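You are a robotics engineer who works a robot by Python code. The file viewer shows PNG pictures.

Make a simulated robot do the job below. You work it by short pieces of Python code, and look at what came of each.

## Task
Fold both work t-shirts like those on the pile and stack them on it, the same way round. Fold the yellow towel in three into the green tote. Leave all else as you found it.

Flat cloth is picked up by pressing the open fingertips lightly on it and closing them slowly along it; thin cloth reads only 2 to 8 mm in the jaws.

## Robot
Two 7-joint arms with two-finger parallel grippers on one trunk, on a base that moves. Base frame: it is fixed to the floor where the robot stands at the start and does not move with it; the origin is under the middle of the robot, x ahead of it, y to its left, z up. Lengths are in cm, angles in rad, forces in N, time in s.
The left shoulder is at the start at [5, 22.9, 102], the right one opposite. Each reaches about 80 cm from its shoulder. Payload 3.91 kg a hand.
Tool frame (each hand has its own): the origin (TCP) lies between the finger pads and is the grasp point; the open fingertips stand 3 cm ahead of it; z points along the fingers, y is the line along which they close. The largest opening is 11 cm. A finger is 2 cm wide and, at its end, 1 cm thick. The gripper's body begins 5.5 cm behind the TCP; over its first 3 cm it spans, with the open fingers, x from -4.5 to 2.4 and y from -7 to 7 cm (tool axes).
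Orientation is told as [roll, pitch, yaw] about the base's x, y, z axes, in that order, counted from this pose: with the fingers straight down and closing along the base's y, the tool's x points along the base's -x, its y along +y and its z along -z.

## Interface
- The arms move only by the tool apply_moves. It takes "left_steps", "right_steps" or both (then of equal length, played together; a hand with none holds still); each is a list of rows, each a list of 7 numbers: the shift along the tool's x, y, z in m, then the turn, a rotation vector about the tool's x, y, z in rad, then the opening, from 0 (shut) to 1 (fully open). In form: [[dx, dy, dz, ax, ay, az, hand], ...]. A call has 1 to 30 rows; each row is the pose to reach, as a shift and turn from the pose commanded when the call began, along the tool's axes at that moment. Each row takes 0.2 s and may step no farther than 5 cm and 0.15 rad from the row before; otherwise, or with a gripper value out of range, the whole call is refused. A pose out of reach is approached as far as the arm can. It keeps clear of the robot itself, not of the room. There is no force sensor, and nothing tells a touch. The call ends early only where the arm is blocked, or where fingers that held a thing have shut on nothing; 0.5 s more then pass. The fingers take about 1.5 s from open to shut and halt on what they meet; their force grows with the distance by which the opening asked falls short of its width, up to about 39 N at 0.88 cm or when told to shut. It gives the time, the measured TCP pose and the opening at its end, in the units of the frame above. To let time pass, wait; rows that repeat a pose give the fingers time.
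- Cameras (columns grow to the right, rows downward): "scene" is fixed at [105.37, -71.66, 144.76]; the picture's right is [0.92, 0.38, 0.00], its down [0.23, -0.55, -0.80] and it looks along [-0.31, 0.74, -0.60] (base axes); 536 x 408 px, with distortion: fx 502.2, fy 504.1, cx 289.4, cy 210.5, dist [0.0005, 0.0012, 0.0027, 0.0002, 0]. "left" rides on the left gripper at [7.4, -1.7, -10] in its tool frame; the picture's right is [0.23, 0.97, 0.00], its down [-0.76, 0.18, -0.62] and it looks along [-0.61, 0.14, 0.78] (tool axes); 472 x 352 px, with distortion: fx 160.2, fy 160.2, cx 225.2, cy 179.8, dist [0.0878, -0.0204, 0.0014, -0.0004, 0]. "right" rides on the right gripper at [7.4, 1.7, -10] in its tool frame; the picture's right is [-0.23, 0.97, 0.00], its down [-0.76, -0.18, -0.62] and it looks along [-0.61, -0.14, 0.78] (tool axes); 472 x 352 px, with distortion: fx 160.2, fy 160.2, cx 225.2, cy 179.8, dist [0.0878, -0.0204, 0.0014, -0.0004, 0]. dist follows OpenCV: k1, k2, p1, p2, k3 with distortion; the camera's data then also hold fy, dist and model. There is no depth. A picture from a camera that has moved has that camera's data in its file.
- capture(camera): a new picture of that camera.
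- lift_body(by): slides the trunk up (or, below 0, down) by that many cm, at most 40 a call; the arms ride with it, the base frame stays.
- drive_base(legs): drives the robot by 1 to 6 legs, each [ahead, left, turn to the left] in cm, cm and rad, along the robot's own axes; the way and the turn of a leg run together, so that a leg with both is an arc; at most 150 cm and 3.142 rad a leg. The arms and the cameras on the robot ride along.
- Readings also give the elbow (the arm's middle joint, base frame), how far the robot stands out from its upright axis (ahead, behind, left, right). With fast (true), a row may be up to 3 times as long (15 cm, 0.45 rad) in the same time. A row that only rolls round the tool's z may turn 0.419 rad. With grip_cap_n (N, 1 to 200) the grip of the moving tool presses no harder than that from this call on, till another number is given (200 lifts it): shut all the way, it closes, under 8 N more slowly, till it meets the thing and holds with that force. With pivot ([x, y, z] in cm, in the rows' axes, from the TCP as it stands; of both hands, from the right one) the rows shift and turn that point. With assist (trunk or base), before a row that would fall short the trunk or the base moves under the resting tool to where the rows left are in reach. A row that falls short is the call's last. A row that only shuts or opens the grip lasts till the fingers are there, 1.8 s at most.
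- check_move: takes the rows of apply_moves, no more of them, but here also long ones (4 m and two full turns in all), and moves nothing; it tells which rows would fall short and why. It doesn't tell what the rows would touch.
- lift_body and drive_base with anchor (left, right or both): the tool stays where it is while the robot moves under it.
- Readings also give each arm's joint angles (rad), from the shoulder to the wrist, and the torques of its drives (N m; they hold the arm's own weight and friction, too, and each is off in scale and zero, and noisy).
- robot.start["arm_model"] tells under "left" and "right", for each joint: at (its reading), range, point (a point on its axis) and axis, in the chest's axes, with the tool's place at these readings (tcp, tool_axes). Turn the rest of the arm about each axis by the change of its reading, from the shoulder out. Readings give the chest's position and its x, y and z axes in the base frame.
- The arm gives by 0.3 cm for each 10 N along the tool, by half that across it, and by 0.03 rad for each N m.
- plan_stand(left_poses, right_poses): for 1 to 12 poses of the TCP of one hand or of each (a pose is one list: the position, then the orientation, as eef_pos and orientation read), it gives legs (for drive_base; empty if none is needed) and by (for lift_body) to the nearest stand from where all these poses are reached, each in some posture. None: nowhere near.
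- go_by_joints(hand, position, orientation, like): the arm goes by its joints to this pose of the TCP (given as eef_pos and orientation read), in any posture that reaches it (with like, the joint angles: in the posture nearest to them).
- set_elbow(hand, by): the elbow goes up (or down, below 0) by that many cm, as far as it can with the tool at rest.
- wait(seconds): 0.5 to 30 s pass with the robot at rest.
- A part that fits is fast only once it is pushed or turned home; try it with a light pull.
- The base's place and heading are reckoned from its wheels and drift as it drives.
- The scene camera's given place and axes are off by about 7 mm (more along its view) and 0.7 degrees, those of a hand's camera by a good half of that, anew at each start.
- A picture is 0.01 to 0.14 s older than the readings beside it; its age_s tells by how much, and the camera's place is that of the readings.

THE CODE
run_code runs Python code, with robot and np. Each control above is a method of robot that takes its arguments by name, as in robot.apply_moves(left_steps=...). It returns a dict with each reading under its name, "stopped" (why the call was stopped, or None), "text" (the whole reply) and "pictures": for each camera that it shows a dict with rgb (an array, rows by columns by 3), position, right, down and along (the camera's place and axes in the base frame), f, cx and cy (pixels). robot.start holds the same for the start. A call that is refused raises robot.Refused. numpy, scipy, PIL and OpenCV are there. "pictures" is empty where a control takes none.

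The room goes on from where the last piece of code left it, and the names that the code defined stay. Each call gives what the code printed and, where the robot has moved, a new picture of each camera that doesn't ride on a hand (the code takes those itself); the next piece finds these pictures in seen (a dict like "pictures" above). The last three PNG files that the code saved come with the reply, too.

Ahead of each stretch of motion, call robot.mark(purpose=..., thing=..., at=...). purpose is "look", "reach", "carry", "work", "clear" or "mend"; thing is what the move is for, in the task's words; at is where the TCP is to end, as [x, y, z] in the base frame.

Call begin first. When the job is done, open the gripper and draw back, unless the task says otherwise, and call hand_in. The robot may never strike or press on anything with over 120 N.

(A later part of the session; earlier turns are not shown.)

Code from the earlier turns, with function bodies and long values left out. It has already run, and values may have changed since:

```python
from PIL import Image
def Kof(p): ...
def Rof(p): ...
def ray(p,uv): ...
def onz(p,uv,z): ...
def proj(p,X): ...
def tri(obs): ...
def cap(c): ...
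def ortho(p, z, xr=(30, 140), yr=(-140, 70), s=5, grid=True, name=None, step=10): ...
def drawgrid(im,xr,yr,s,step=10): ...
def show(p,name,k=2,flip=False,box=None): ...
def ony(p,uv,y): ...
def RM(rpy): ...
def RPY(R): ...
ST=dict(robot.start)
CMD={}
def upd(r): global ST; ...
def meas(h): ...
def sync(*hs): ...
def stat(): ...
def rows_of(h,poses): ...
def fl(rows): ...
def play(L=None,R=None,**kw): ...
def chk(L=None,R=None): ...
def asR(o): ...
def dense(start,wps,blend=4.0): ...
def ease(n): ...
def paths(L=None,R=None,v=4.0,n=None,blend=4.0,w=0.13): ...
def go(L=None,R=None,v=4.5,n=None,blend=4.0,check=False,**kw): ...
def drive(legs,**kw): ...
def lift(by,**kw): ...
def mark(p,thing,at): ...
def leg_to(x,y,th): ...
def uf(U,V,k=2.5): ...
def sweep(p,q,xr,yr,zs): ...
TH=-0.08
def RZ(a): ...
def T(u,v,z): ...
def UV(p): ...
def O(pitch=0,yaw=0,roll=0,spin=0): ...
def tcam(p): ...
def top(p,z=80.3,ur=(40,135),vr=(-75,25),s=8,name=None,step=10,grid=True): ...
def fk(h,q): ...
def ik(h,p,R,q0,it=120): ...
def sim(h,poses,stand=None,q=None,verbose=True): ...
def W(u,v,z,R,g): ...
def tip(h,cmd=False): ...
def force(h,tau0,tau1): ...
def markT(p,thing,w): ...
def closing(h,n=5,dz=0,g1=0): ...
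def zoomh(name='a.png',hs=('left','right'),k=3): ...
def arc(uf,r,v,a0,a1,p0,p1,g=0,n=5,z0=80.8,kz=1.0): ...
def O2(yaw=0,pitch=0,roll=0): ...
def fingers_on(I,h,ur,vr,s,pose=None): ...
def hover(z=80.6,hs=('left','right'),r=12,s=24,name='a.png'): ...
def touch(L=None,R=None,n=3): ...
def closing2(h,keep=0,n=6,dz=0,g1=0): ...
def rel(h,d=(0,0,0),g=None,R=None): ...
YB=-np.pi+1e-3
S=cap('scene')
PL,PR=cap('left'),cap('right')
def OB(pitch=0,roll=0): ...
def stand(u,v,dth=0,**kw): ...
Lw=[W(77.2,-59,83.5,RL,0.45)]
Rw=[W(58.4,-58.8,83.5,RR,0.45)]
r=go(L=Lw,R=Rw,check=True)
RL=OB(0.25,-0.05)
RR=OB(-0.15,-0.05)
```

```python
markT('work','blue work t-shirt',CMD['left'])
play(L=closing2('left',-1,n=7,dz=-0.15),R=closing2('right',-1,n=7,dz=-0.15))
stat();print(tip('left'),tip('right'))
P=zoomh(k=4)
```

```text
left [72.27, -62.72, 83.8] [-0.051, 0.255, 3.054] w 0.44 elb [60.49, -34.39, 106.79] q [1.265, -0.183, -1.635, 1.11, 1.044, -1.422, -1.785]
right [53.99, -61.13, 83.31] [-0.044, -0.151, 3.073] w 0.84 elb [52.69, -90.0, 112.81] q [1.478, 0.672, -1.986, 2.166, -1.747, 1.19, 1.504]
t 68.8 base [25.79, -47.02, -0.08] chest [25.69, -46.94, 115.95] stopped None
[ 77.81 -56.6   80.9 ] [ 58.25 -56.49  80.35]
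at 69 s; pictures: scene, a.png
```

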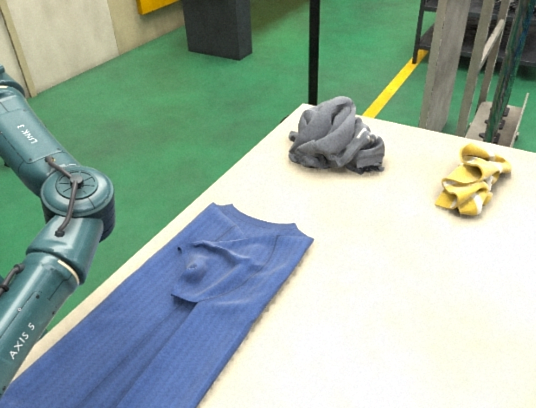

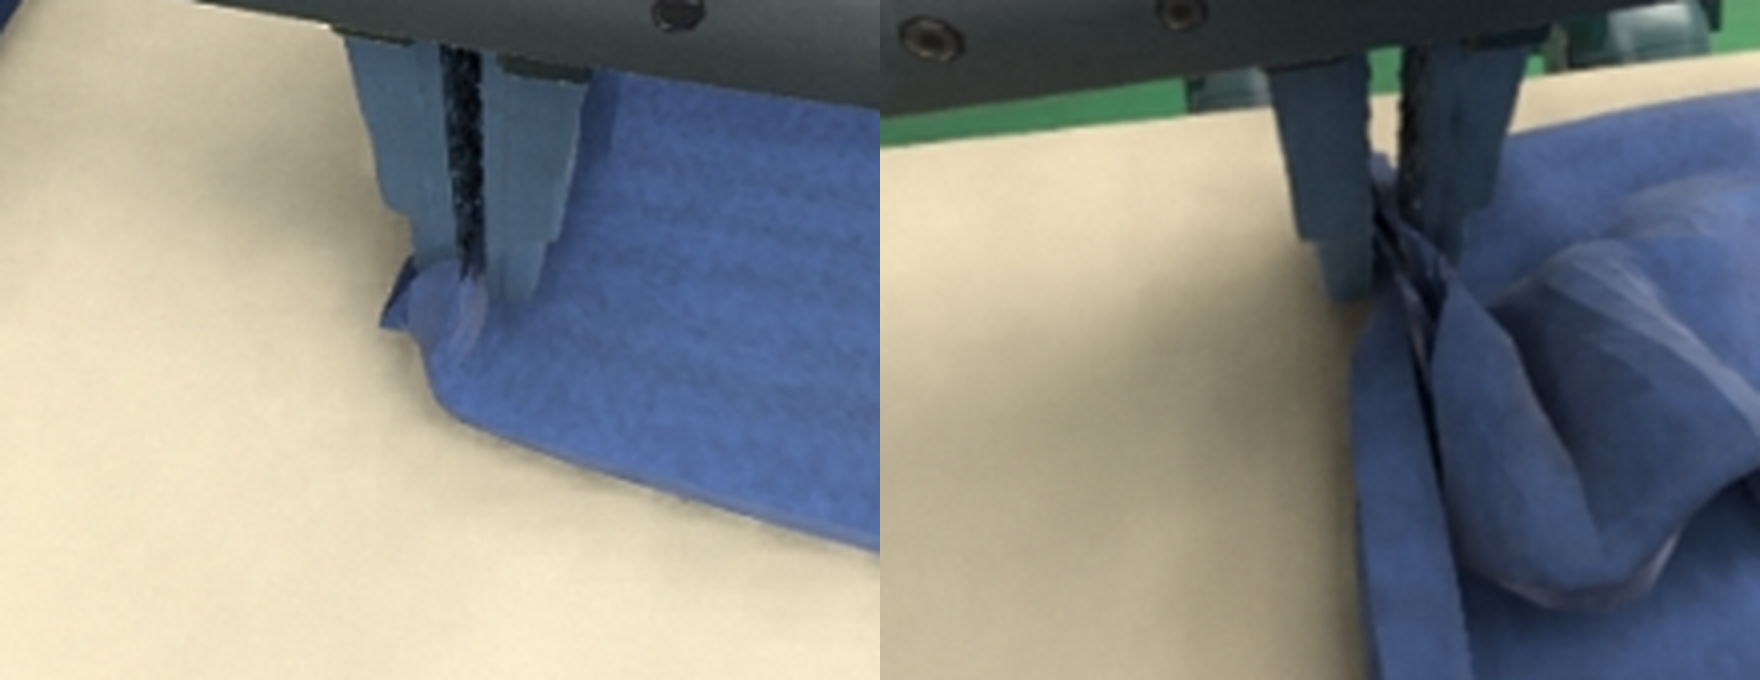

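```python
Lw=[W(77.8,-54.5,89,OB(0.25,-0.1),0),W(77.8,-45.5,100.5,OB(0.2,0.05),0)]
Rw=[W(58.2,-54.5,88.5,OB(-0.15,-0.1),0),W(58.2,-45.5,100,OB(-0.15,0.05),0)]
mark('work','blue work t-shirt',T(77.8,-8,103))
r=go(L=Lw,R=Rw,check=True)
if 'every row' in r['text']:
    go(L=Lw,R=Rw,v=3.5)
    print(ST['left_gripper_width'],ST['right_gripper_width'])
    stand(29.5,-7.5)
    stat();print(tip('left'),tip('right'),UV(ST['chest position']))
    S=cap('scene');top(S,81,(40,110),(-50,30),10,'b.png',step=5)
    PL,PR=cap('left'),cap('right');top(PL,81,(45,95),(-40,20),12,'a.png',step=5)
```

```text
every row is in reach
0.44 0.49
left [76.28, -14.09, 103.45] [0.045, 0.206, 3.065] w 0.44 elb [66.62, 15.7, 115.31] q [1.529, 0.236, -1.332, 1.599, 1.344, -1.71, -1.82]
right [57.9, -12.53, 102.98] [0.049, -0.154, 3.052] w 0.49 elb [60.51, -41.9, 123.98] q [1.84, 0.284, -1.628, 2.009, -1.169, 1.506, 1.696]
t 74.8 base [28.7, -9.25, -0.085] chest [28.82, -9.45, 116.06] stopped None
[ 77.78  -8.08 100.52] [ 58.26  -8.01 100.02] [ 29.5  -7.1 116.1]
at 75 s; pictures: scene, b.png, a.png
```

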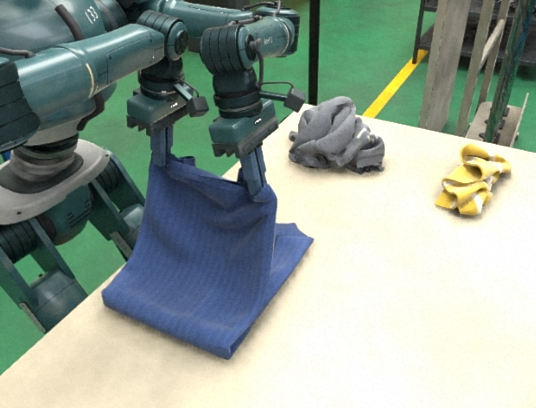

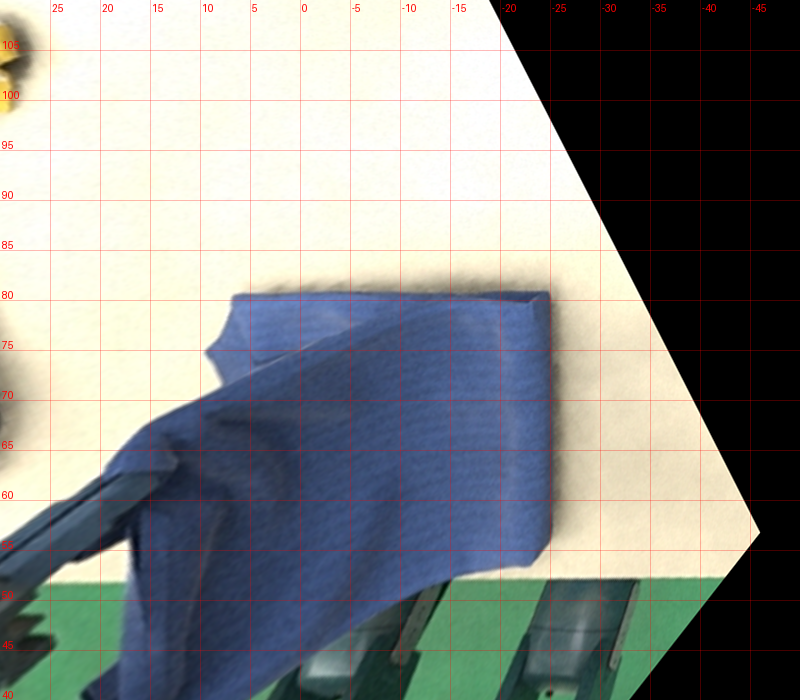

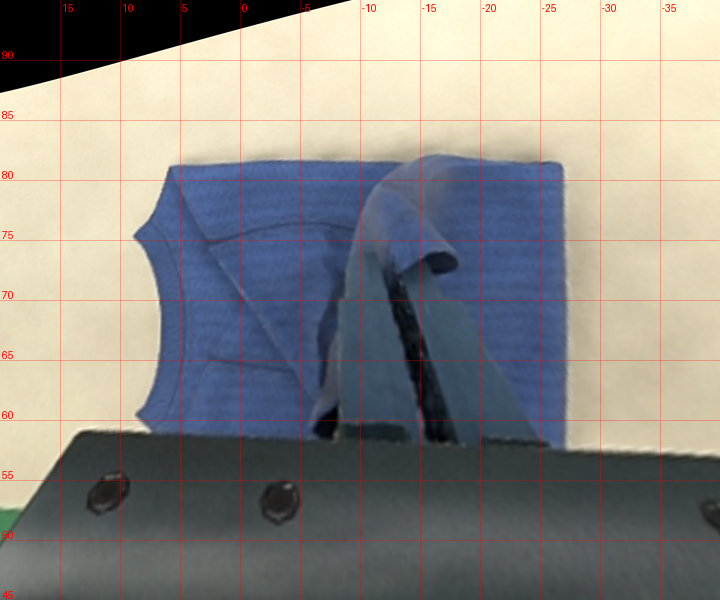

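```python
Lw=[W(77.8,-1.5,92,OB(0.15,0.2),0),W(77.7,3.6,83.3,OB(0.1,0.3),0)]
Rw=[W(58.3,-1.5,91.6,OB(-0.15,0.2),0),W(58.5,3.6,82.9,OB(-0.15,0.3),0)]
markT('work','blue work t-shirt',Lw[-1])
r=go(L=Lw,R=Rw,check=True)
if 'every row' in r['text']:
    go(L=Lw,R=Rw,v=3.5)
    stat();print(tip('left'),tip('right'))
    S=cap('scene');show(S,'b.png',k=4,box=(80,130,340,380))
    P=hover(81.3)
```

```text
every row is in reach
left [77.46, -1.78, 86.14] [0.3, 0.098, 3.093] w 0.42 elb [59.82, 29.22, 105.19] q [1.105, 0.693, -1.326, 1.716, 1.293, -1.255, -2.152]
right [59.11, -0.28, 85.79] [0.3, -0.141, 3.018] w 0.47 elb [61.4, -23.1, 114.4] q [1.541, -0.339, -1.951, 1.358, -1.337, 1.482, 1.669]
t 77.2 base [28.7, -9.27, -0.085] chest [28.8, -9.5, 116.07] stopped None
[77.66  3.54 83.29] [58.5   3.58 82.95]
at 77 s; pictures: scene, b.png, a.png
```

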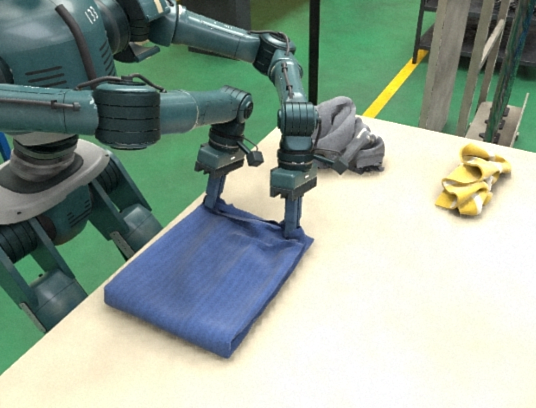

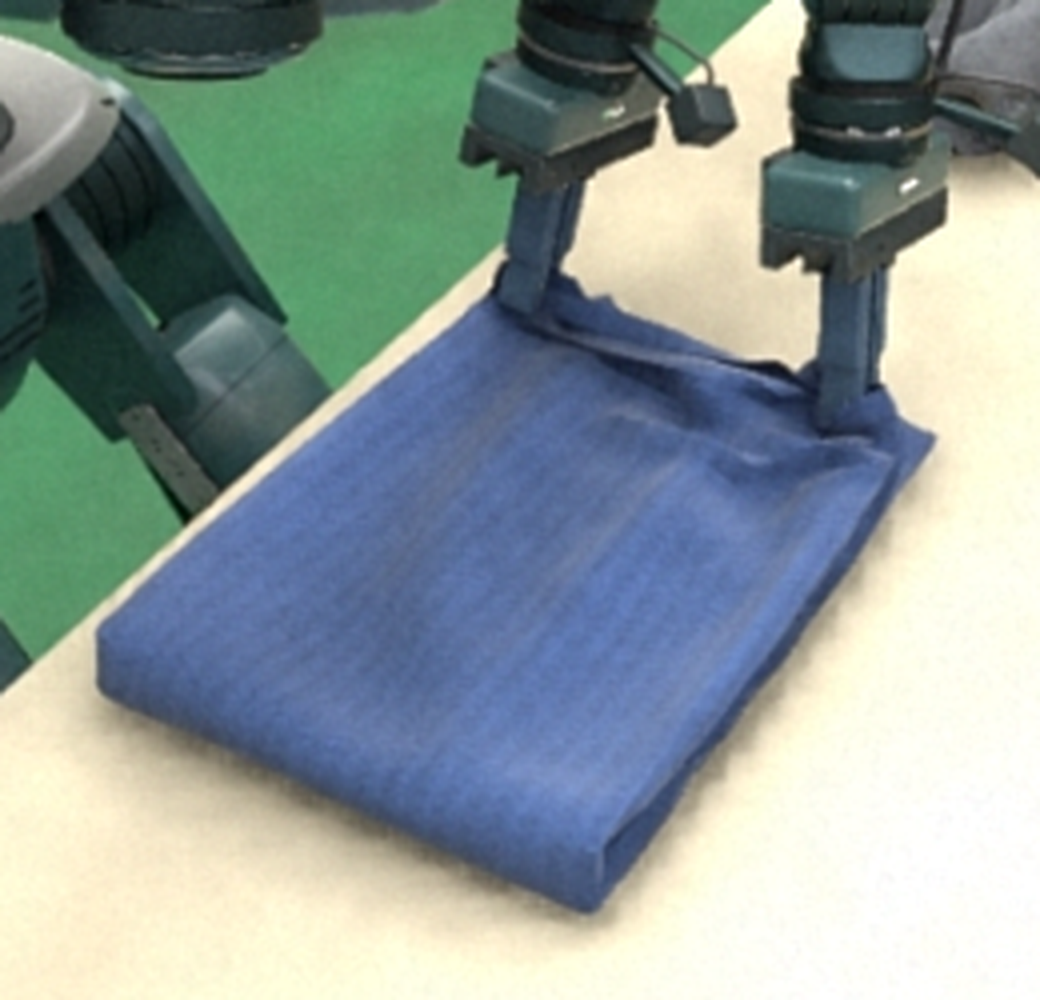

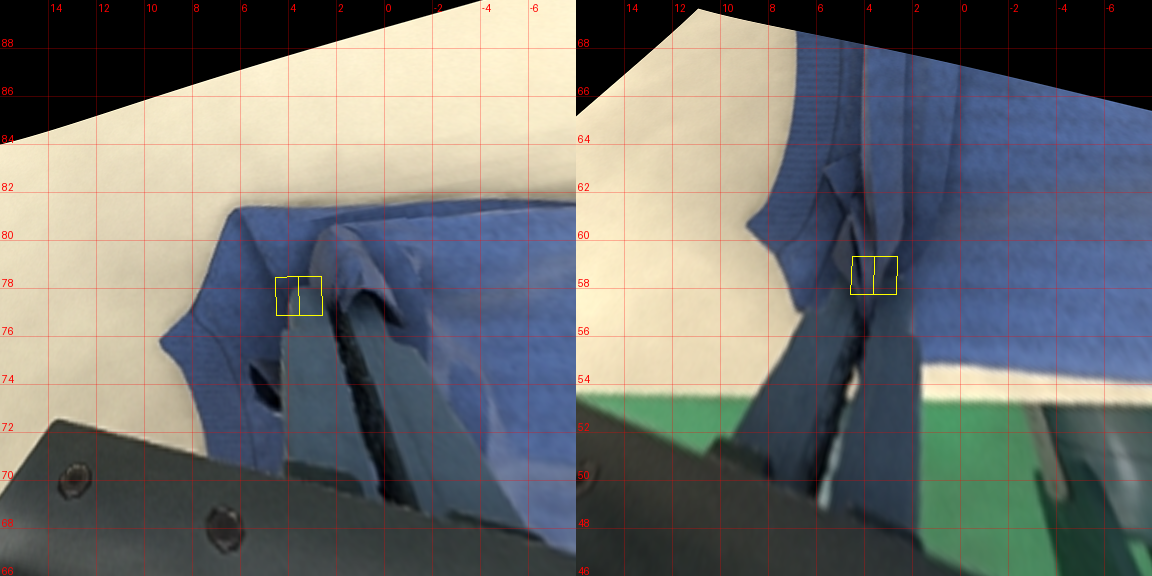

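```python
Lw=[W(77.8,4.6,84.2,OB(0.1,0.2),0.35),W(78.2,5.6,85.5,OB(0.1,0),0.55)]
Rw=[W(58.5,4.6,83.8,OB(-0.15,0.2),0.35),W(59,5.6,85.1,OB(-0.15,0),0.55)]
markT('clear','blue work t-shirt',Lw[-1])
go(L=Lw,R=Rw,n=6,blend=1)
stat();print(tip('left'),tip('right'))
S=cap('scene');show(S,'b.png',k=4,box=(80,130,340,380))
P=hover(81.3)
_=zoomh('c.png',k=4)
```

```text
left [78.06, -0.76, 88.49] [0.002, 0.103, 3.058] w 6.1 elb [62.48, 26.29, 107.68] q [1.244, 0.586, -1.41, 1.691, 1.21, -1.527, -2.059]
right [59.67, 0.82, 88.11] [-0.002, -0.145, 3.065] w 6.02 elb [62.62, -28.3, 115.41] q [1.566, -0.166, -1.855, 1.564, -1.422, 1.265, 1.679]
t 79.0 base [28.7, -9.27, -0.085] chest [28.81, -9.5, 116.06] stopped None
[78.18  5.47 85.51] [58.98  5.59 85.14]
at 79 s; pictures: scene, b.png, a.png, c.png
```

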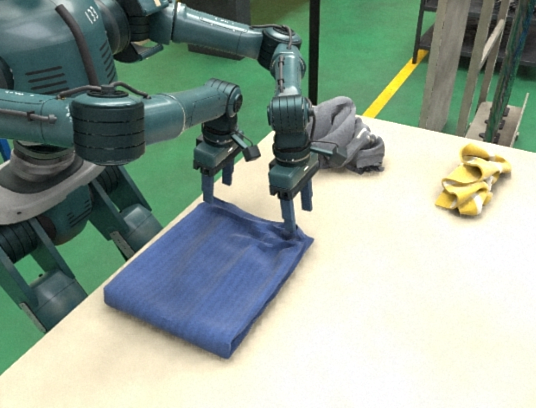

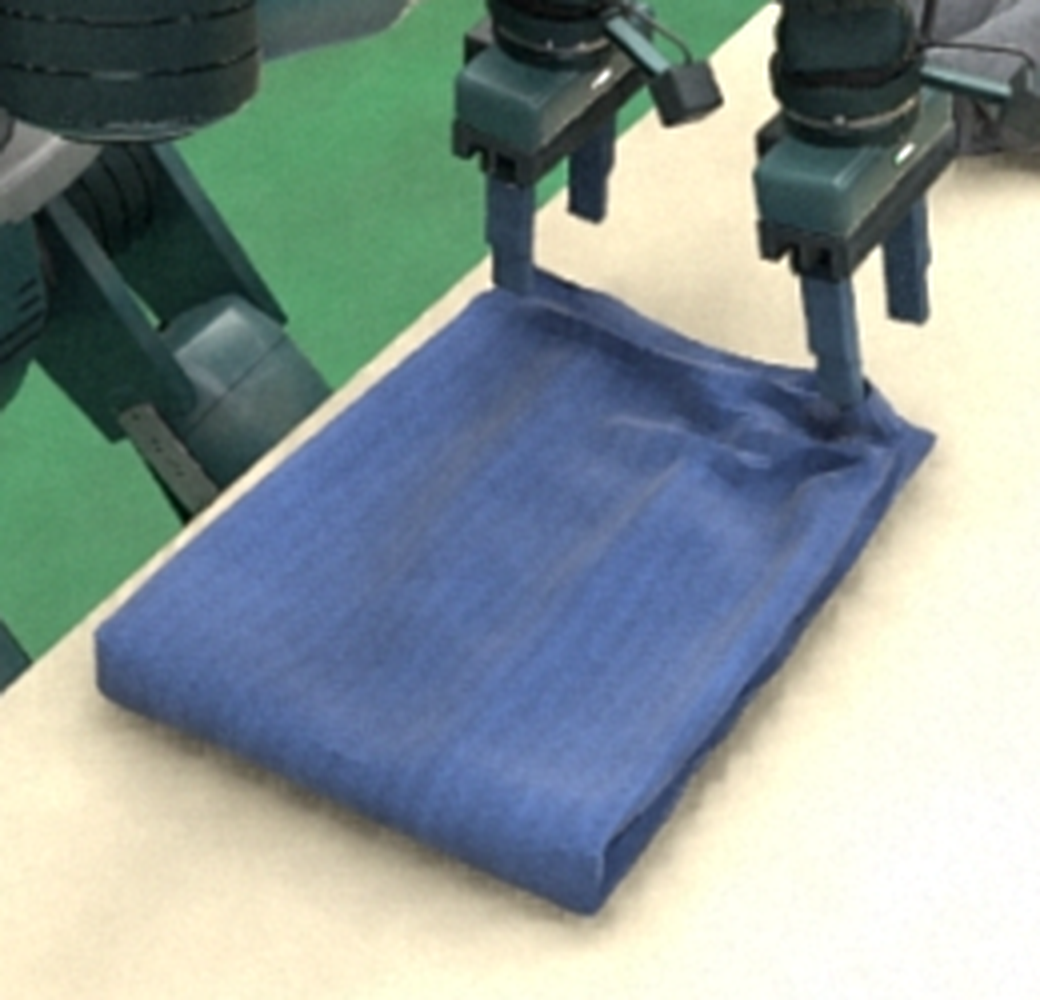

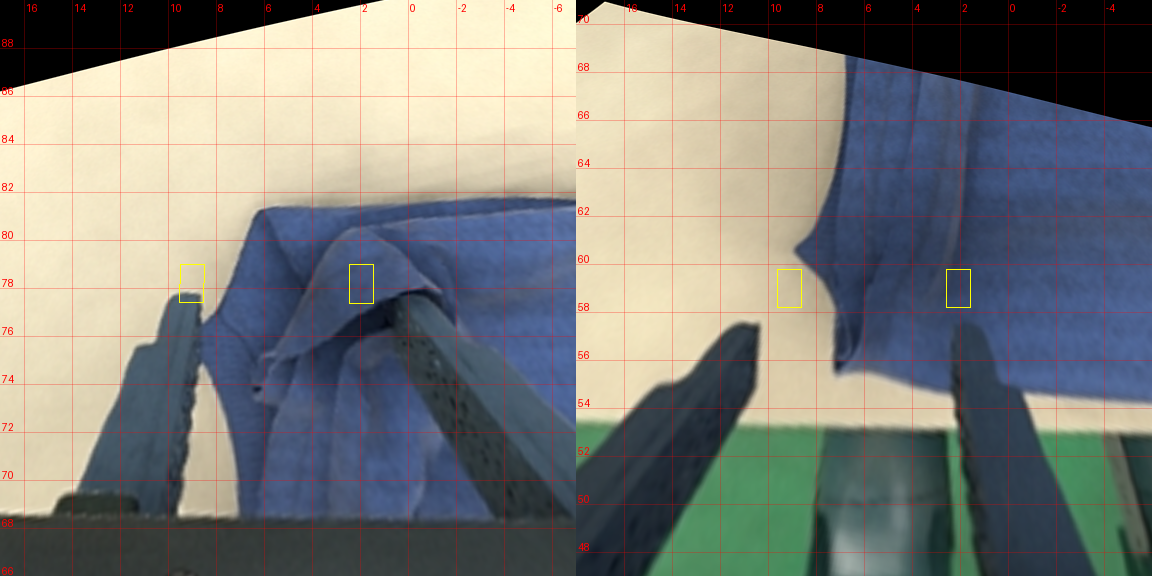

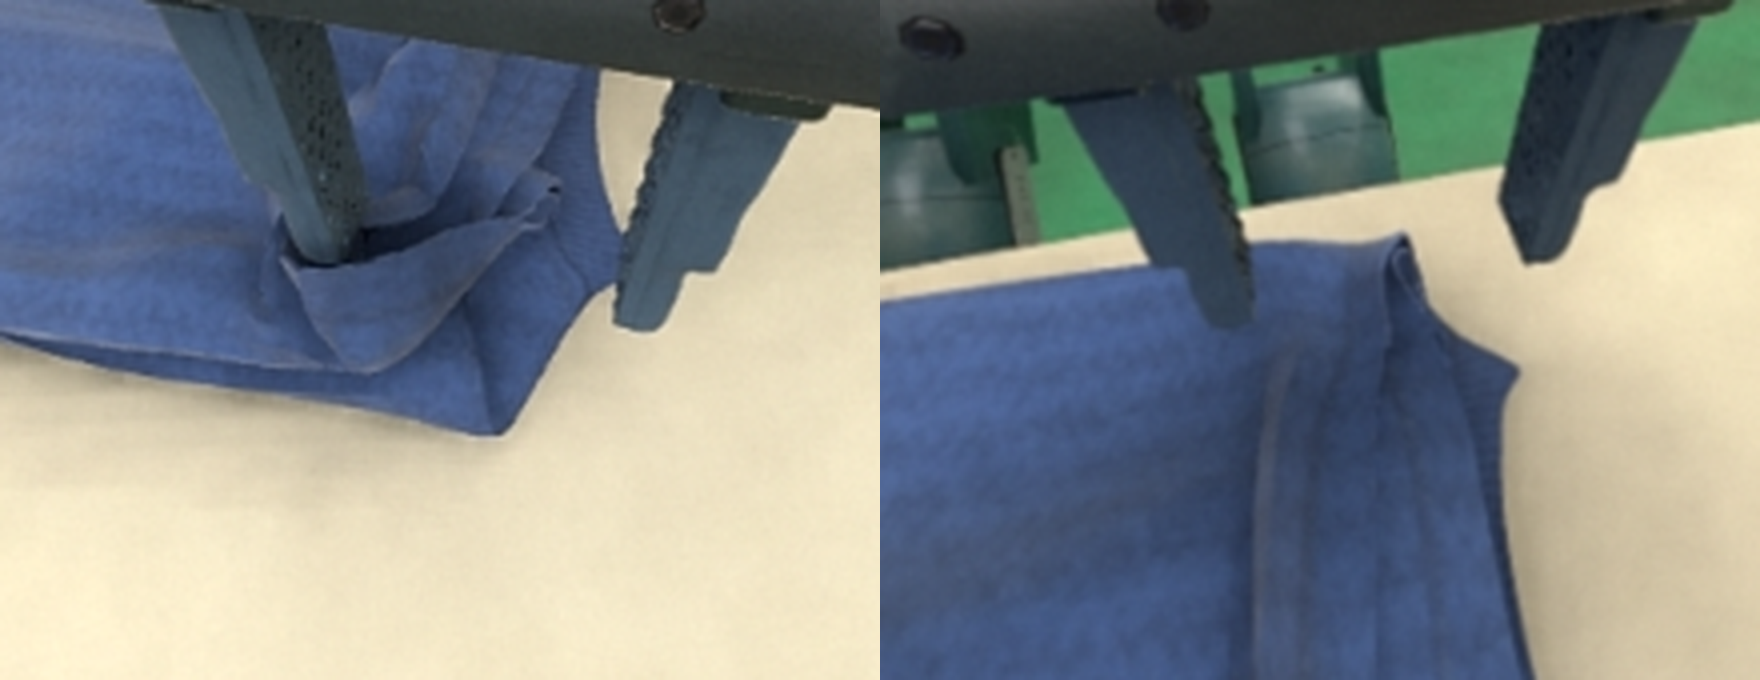

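```python
def avg(c,n=4):
    ps=[cap(c) for _ in range(n)];p=dict(ps[0]);p['rgb']=np.mean([q['rgb'] for q in ps],0).astype(np.uint8);return p
def enh(name,gamma=0.7):
    a=np.array(Image.open(name)).astype(float)/255;Image.fromarray((255*a**gamma).astype(np.uint8)).save(name)
S=avg('scene');show(S,'b.png',k=10,box=(240,190,330,270));enh('b.png')
PL=avg('left');show(PL,'a.png',k=7,box=(190,80,320,200));enh('a.png')
print(proj(S,[T(78.2,2,85.5),T(78.2,9,85.5),T(80.5,2,82)]))
```

```text
[[292.38181863 231.00727366]
 [308.42205986 210.86897849]
 [303.17955725 248.94524814]]
at 79 s; pictures: b.png, a.png
```

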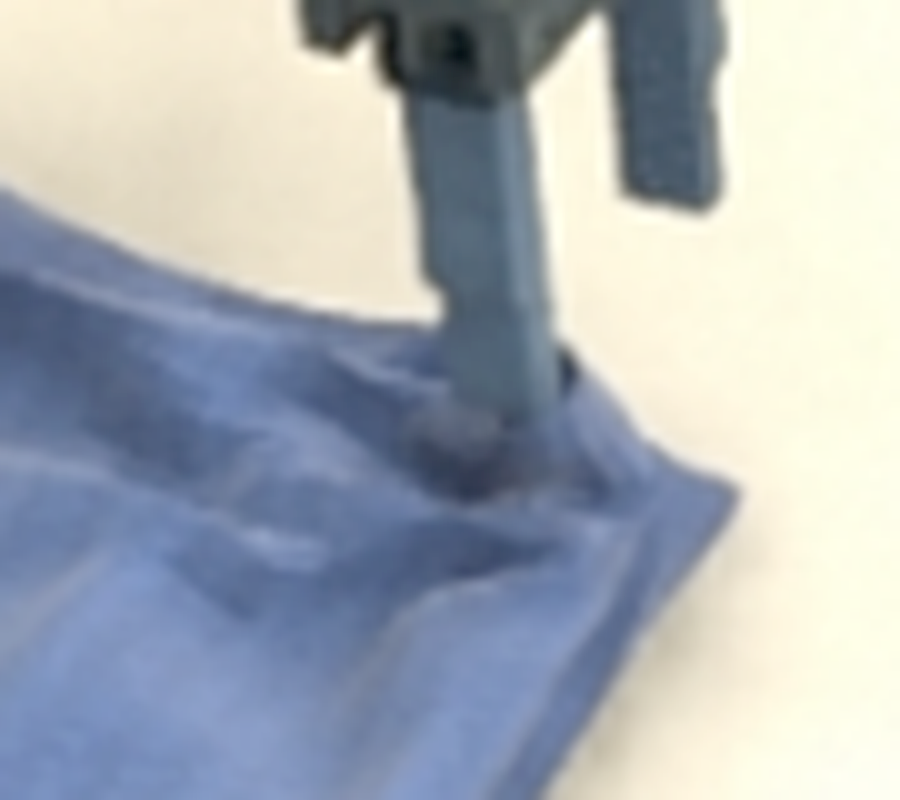

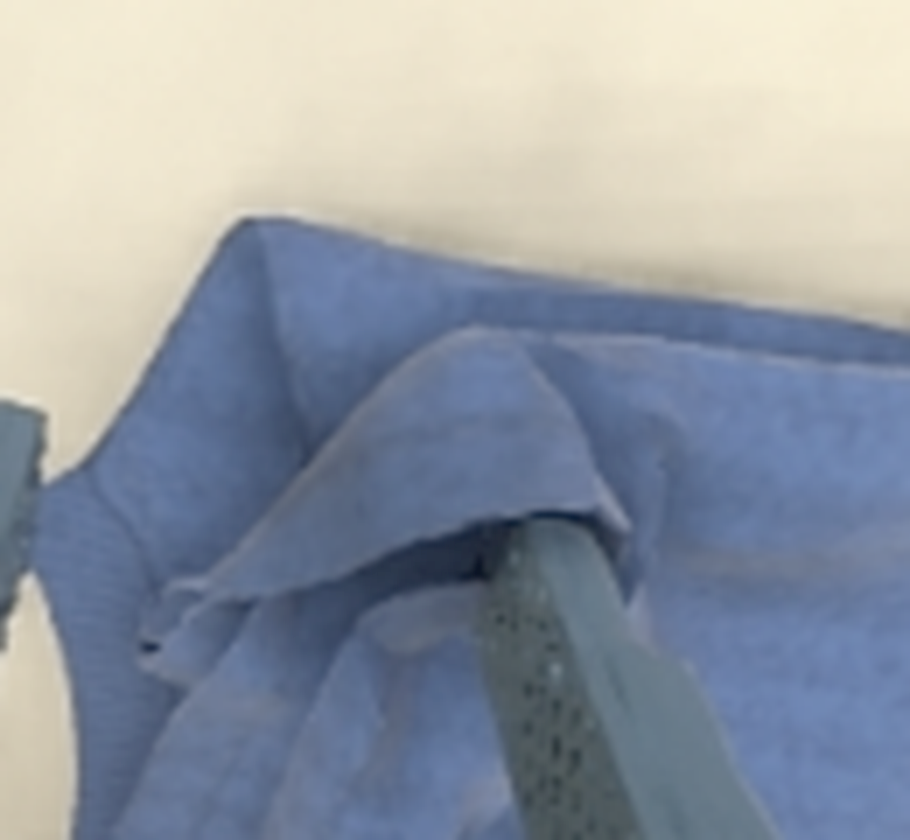

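```python
RL=OB(0.1,0)
Lw=[W(76.6,4.2,84.8,RL,0.55),W(77,4.4,83.5,RL,0.55),W(80.8,9.0,83.0,RL,0.55),W(80.5,9,85.5,RL,0.55),W(78.6,5.5,86,RL,0.55)]
markT('mend','blue work t-shirt',Lw[-1])
go(L=Lw,v=2,blend=0.5)
S=avg('scene');show(S,'b.png',k=4,box=(80,130,340,380));enh('b.png')
P=hover(81.3);enh('a.png')
```

```text
at 80 s; pictures: scene, b.png, a.png
```

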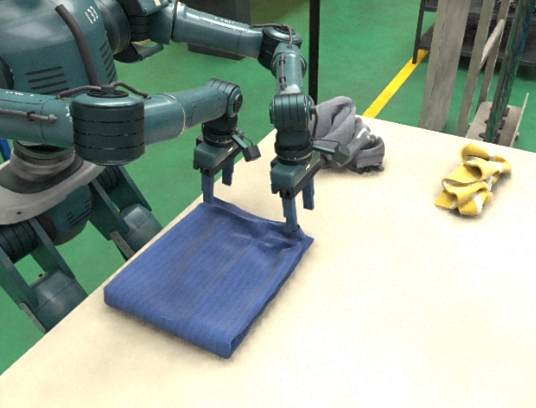

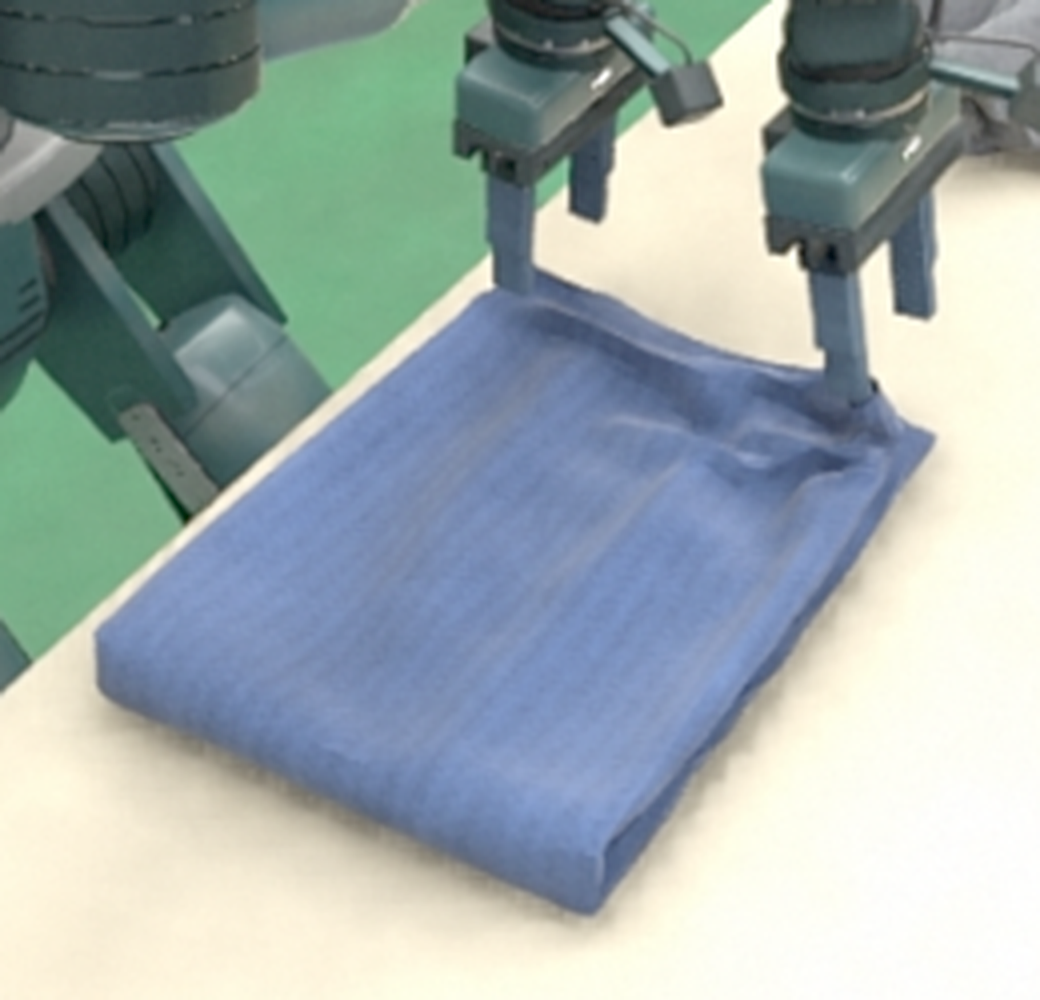

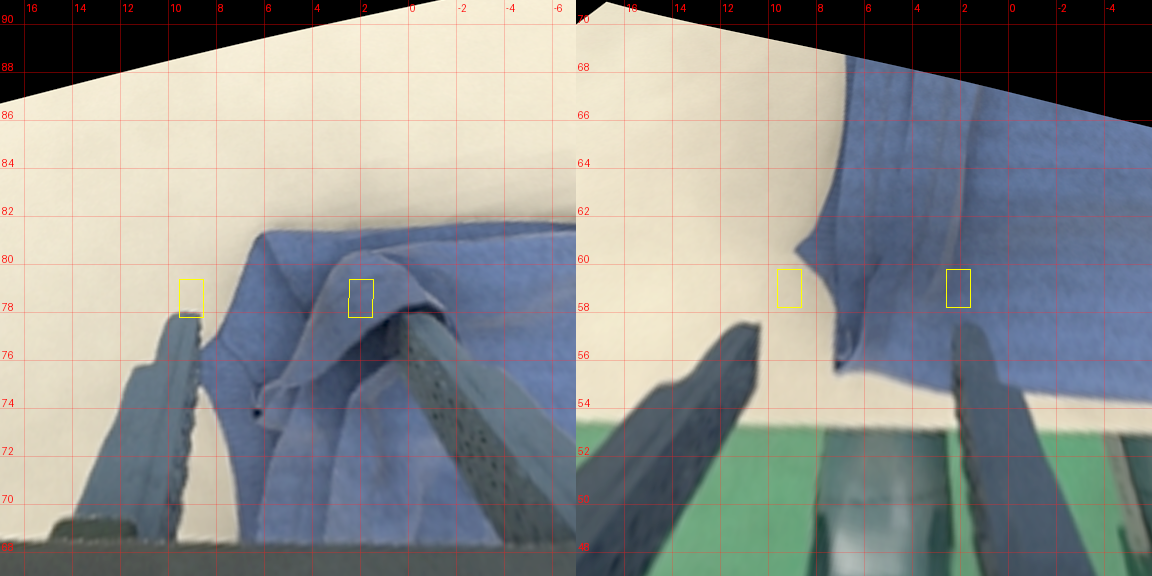

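```python
sync()
RL=OB(0.1,0.11);RR=OB(-0.15,0.11)
Lw=[W(77,2.6,85.8,RL,0.47),W(77.2,2.6,83.9,RL,0.47),W(78.9,5.6,83.3,RL,0.47),W(78.9,5.6,82.2,RL,0.47)]
Rw=[W(58.2,5.8,81.8,RR,0.47)]
markT('reach','blue work t-shirt',W(78.9,5.6,80.8,RL,0.47))
go(L=Lw,R=Rw,v=2,blend=0.5)
touch(W(78.9,5.6,80.8,RL,0.47),W(58.2,5.8,80.3,RR,0.47),n=3)
_=zoomh('c.png',k=4);enh('c.png')
```

```text
left cmd [78.9  5.6 80.8] meas [78.96  5.56 80.99] F [0.1 0.  2.7]
right cmd [58.2  5.8 80.3] meas [58.23  5.84 80.56] F [ 0.7 -0.4  6.4]
at 83 s; pictures: scene, c.png
```

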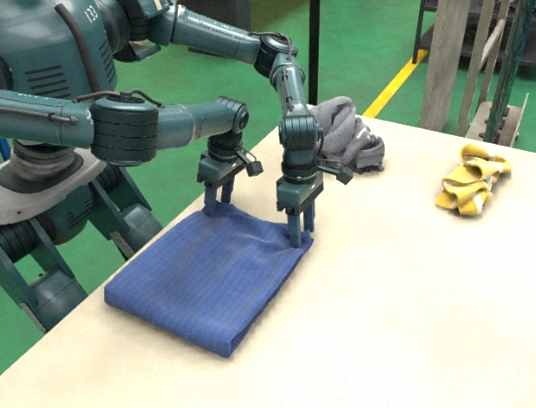

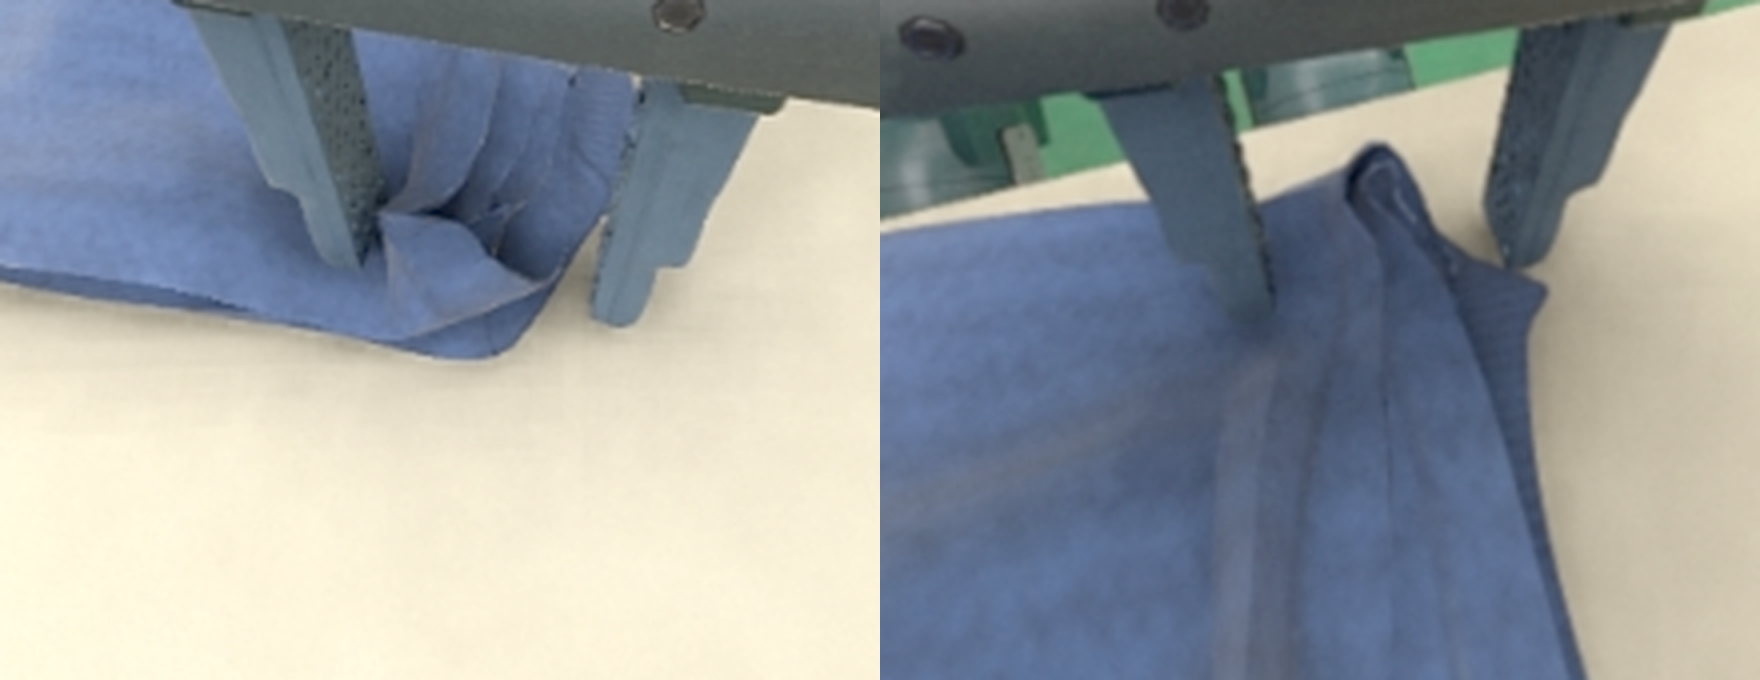

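```python
markT('reach','blue work t-shirt',CMD['left'])
play(L=closing2('left',1,n=7,dz=-0.15),R=closing2('right',1,n=7,dz=0))
stat();print(tip('left'),tip('right'))
_=zoomh('c.png',k=4);enh('c.png')
```

```text
left [78.65, -2.73, 84.16] [0.11, 0.105, 3.074] w 0.53 elb [62.0, 25.5, 105.39] q [1.155, 0.557, -1.419, 1.604, 1.183, -1.363, -2.096]
right [58.74, -0.89, 83.77] [0.11, -0.152, 3.046] w 0.82 elb [62.3, -27.1, 113.42] q [1.506, -0.208, -1.955, 1.515, -1.44, 1.283, 1.689]
t 84.3 base [28.7, -9.27, -0.085] chest [28.76, -9.48, 116.13] stopped None
[78.93  3.24 81.19] [58.17  3.48 80.82]
at 84 s; pictures: scene, c.png
```

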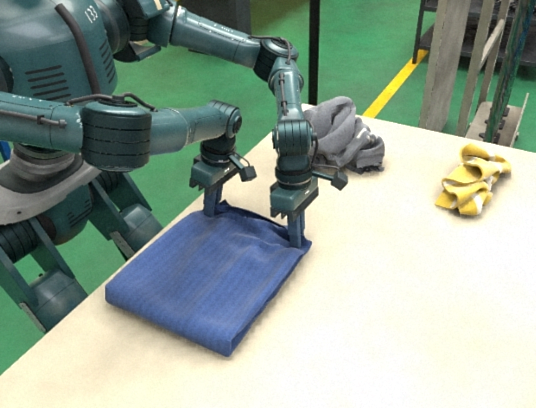

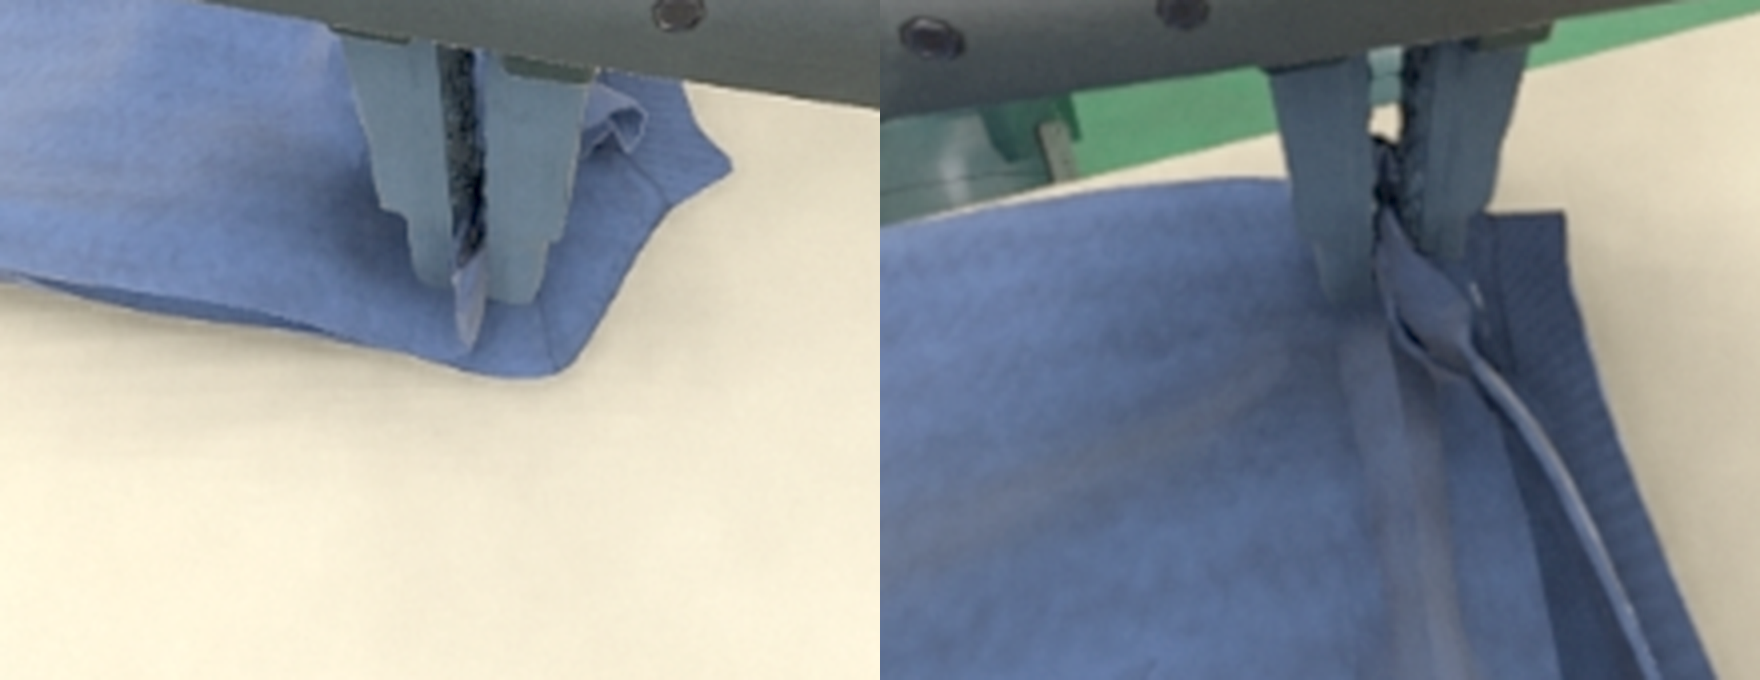

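```python
def inner_pt(h,s,cmd=True):
    p,R=(CMD[h][:2] if cmd else meas(h)); w=CMD[h][2]*11 if cmd else ST[h+'_gripper_width']
    return p+3*R[:,2]+s*R[:,1]*max(w,0.33)/2
def about_inner(q,R,w,s):
    return (q-s*R[:,1]*max(w,0.33)/2-3*R[:,2],R,w/11)
qi={h:inner_pt(h,1) for h in CMD};PI={'left':0.1,'right':-0.15}
print({h:((qi[h]@RZ(TH)).round(2),(inner_pt(h,1,False)@RZ(TH)).round(2)) for h in qi})
mark('mend','blue work t-shirt',T(78.9,5.9,84))
seq=[(1.5,0.05),(3,0.03),(4.5,0.04),(5.7,0.06),(5.7,0.12),(5.7,0.19)]
PP={h:[about_inner(qi[h],OB(PI[h],r),w,1) for w,r in seq] for h in qi}
play(L=PP['left'],R=PP['right'])
print({h:((qi[h]@RZ(TH)).round(2),(inner_pt(h,1,False)@RZ(TH)).round(2)) for h in qi});stat()
_=zoomh('c.png',k=4);enh('c.png')
```

```text
{'left': (array([78.9 ,  3.03, 80.93]), array([78.93,  2.98, 81.22])), 'right': (array([58.2 ,  3.23, 80.58]), array([58.17,  3.08, 80.87]))}
{'left': (array([78.9 ,  3.03, 80.93]), array([78.92,  2.98, 81.63])), 'right': (array([58.2 ,  3.23, 80.58]), array([58.19,  3.31, 81.23]))}
left [78.87, -0.0, 84.07] [0.178, 0.099, 3.08] w 5.68 elb [60.53, 28.2, 105.3] q [1.122, 0.656, -1.381, 1.627, 1.236, -1.299, -2.182]
right [58.97, 1.88, 83.66] [0.178, -0.149, 3.037] w 5.6 elb [61.2, -23.1, 112.79] q [1.478, -0.34, -1.957, 1.332, -1.398, 1.367, 1.648]
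t 86.1 base [28.7, -9.27, -0.085] chest [28.65, -9.58, 116.19] stopped None
at 86 s; pictures: scene, c.png
```

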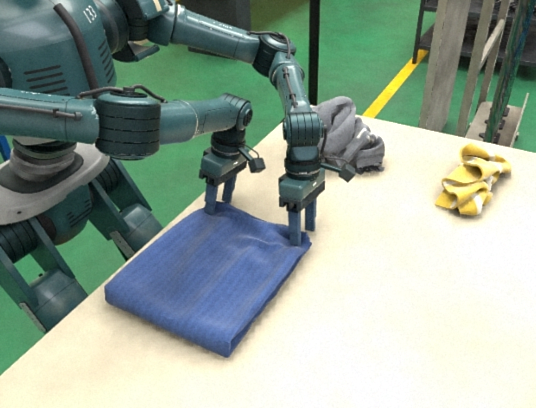

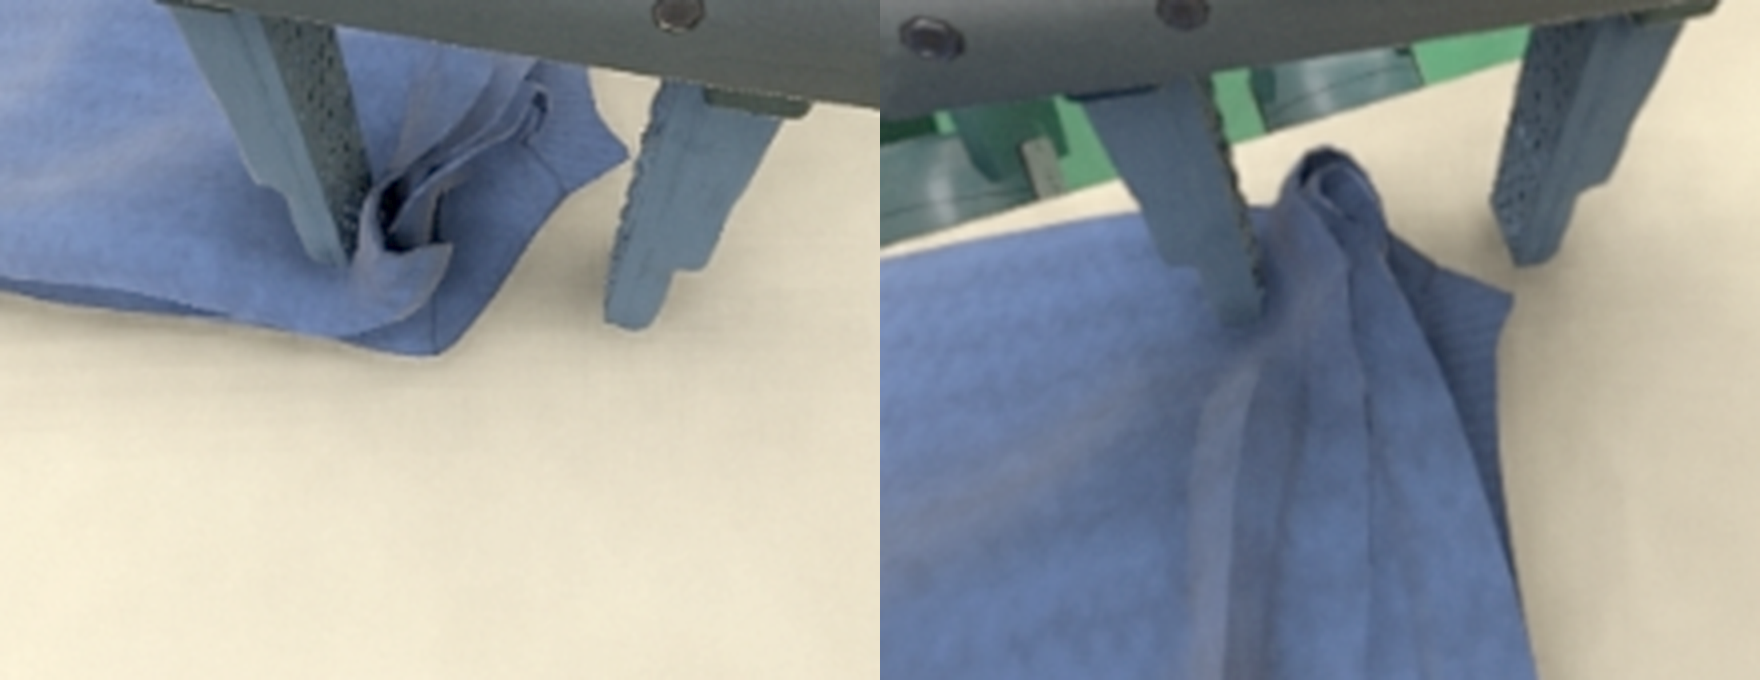

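```python
def scoop(q,Rf,w0,d,s,n=9,rmax=0.36):
    out=[]
    for w in np.linspace(w0,0,n+1)[1:]:
        we=max(w,0.7);r=min(rmax,np.arcsin(min(0.9,d/(we+1))))
        p,R,_=about_inner(q,Rf(s*r),we,s);out.append((p,R,w/11))
    return out+[out[-1]]
qL=T(78.9,3.0,81.22-0.55);qR=T(58.2,3.2,80.87-0.5)
mark('reach','blue work t-shirt',T(78.9,4.5,84))
play(L=scoop(qL,lambda r:OB(0.1,r),5.7,0.84,1,n=10),R=scoop(qR,lambda r:OB(-0.15,r),5.7,0.88,1,n=10))
stat();print({h:(inner_pt(h,1,False)@RZ(TH)).round(2) for h in qi})
_=zoomh('c.png',k=4);enh('c.png')
```

```text
left [78.72, -1.86, 83.77] [0.356, 0.098, 3.101] w 0.63 elb [59.52, 28.9, 103.99] q [1.056, 0.675, -1.318, 1.625, 1.312, -1.169, -2.238]
right [58.85, 0.0, 83.34] [0.365, -0.139, 3.007] w 0.84 elb [60.59, -21.8, 111.1] q [1.417, -0.38, -1.944, 1.251, -1.429, 1.574, 1.66]
t 93.2 base [28.7, -9.27, -0.085] chest [28.74, -9.47, 116.08] stopped None
{'left': array([78.93,  3.11, 81.08]), 'right': array([58.21,  3.26, 80.71])}
at 93 s; pictures: scene, c.png
```

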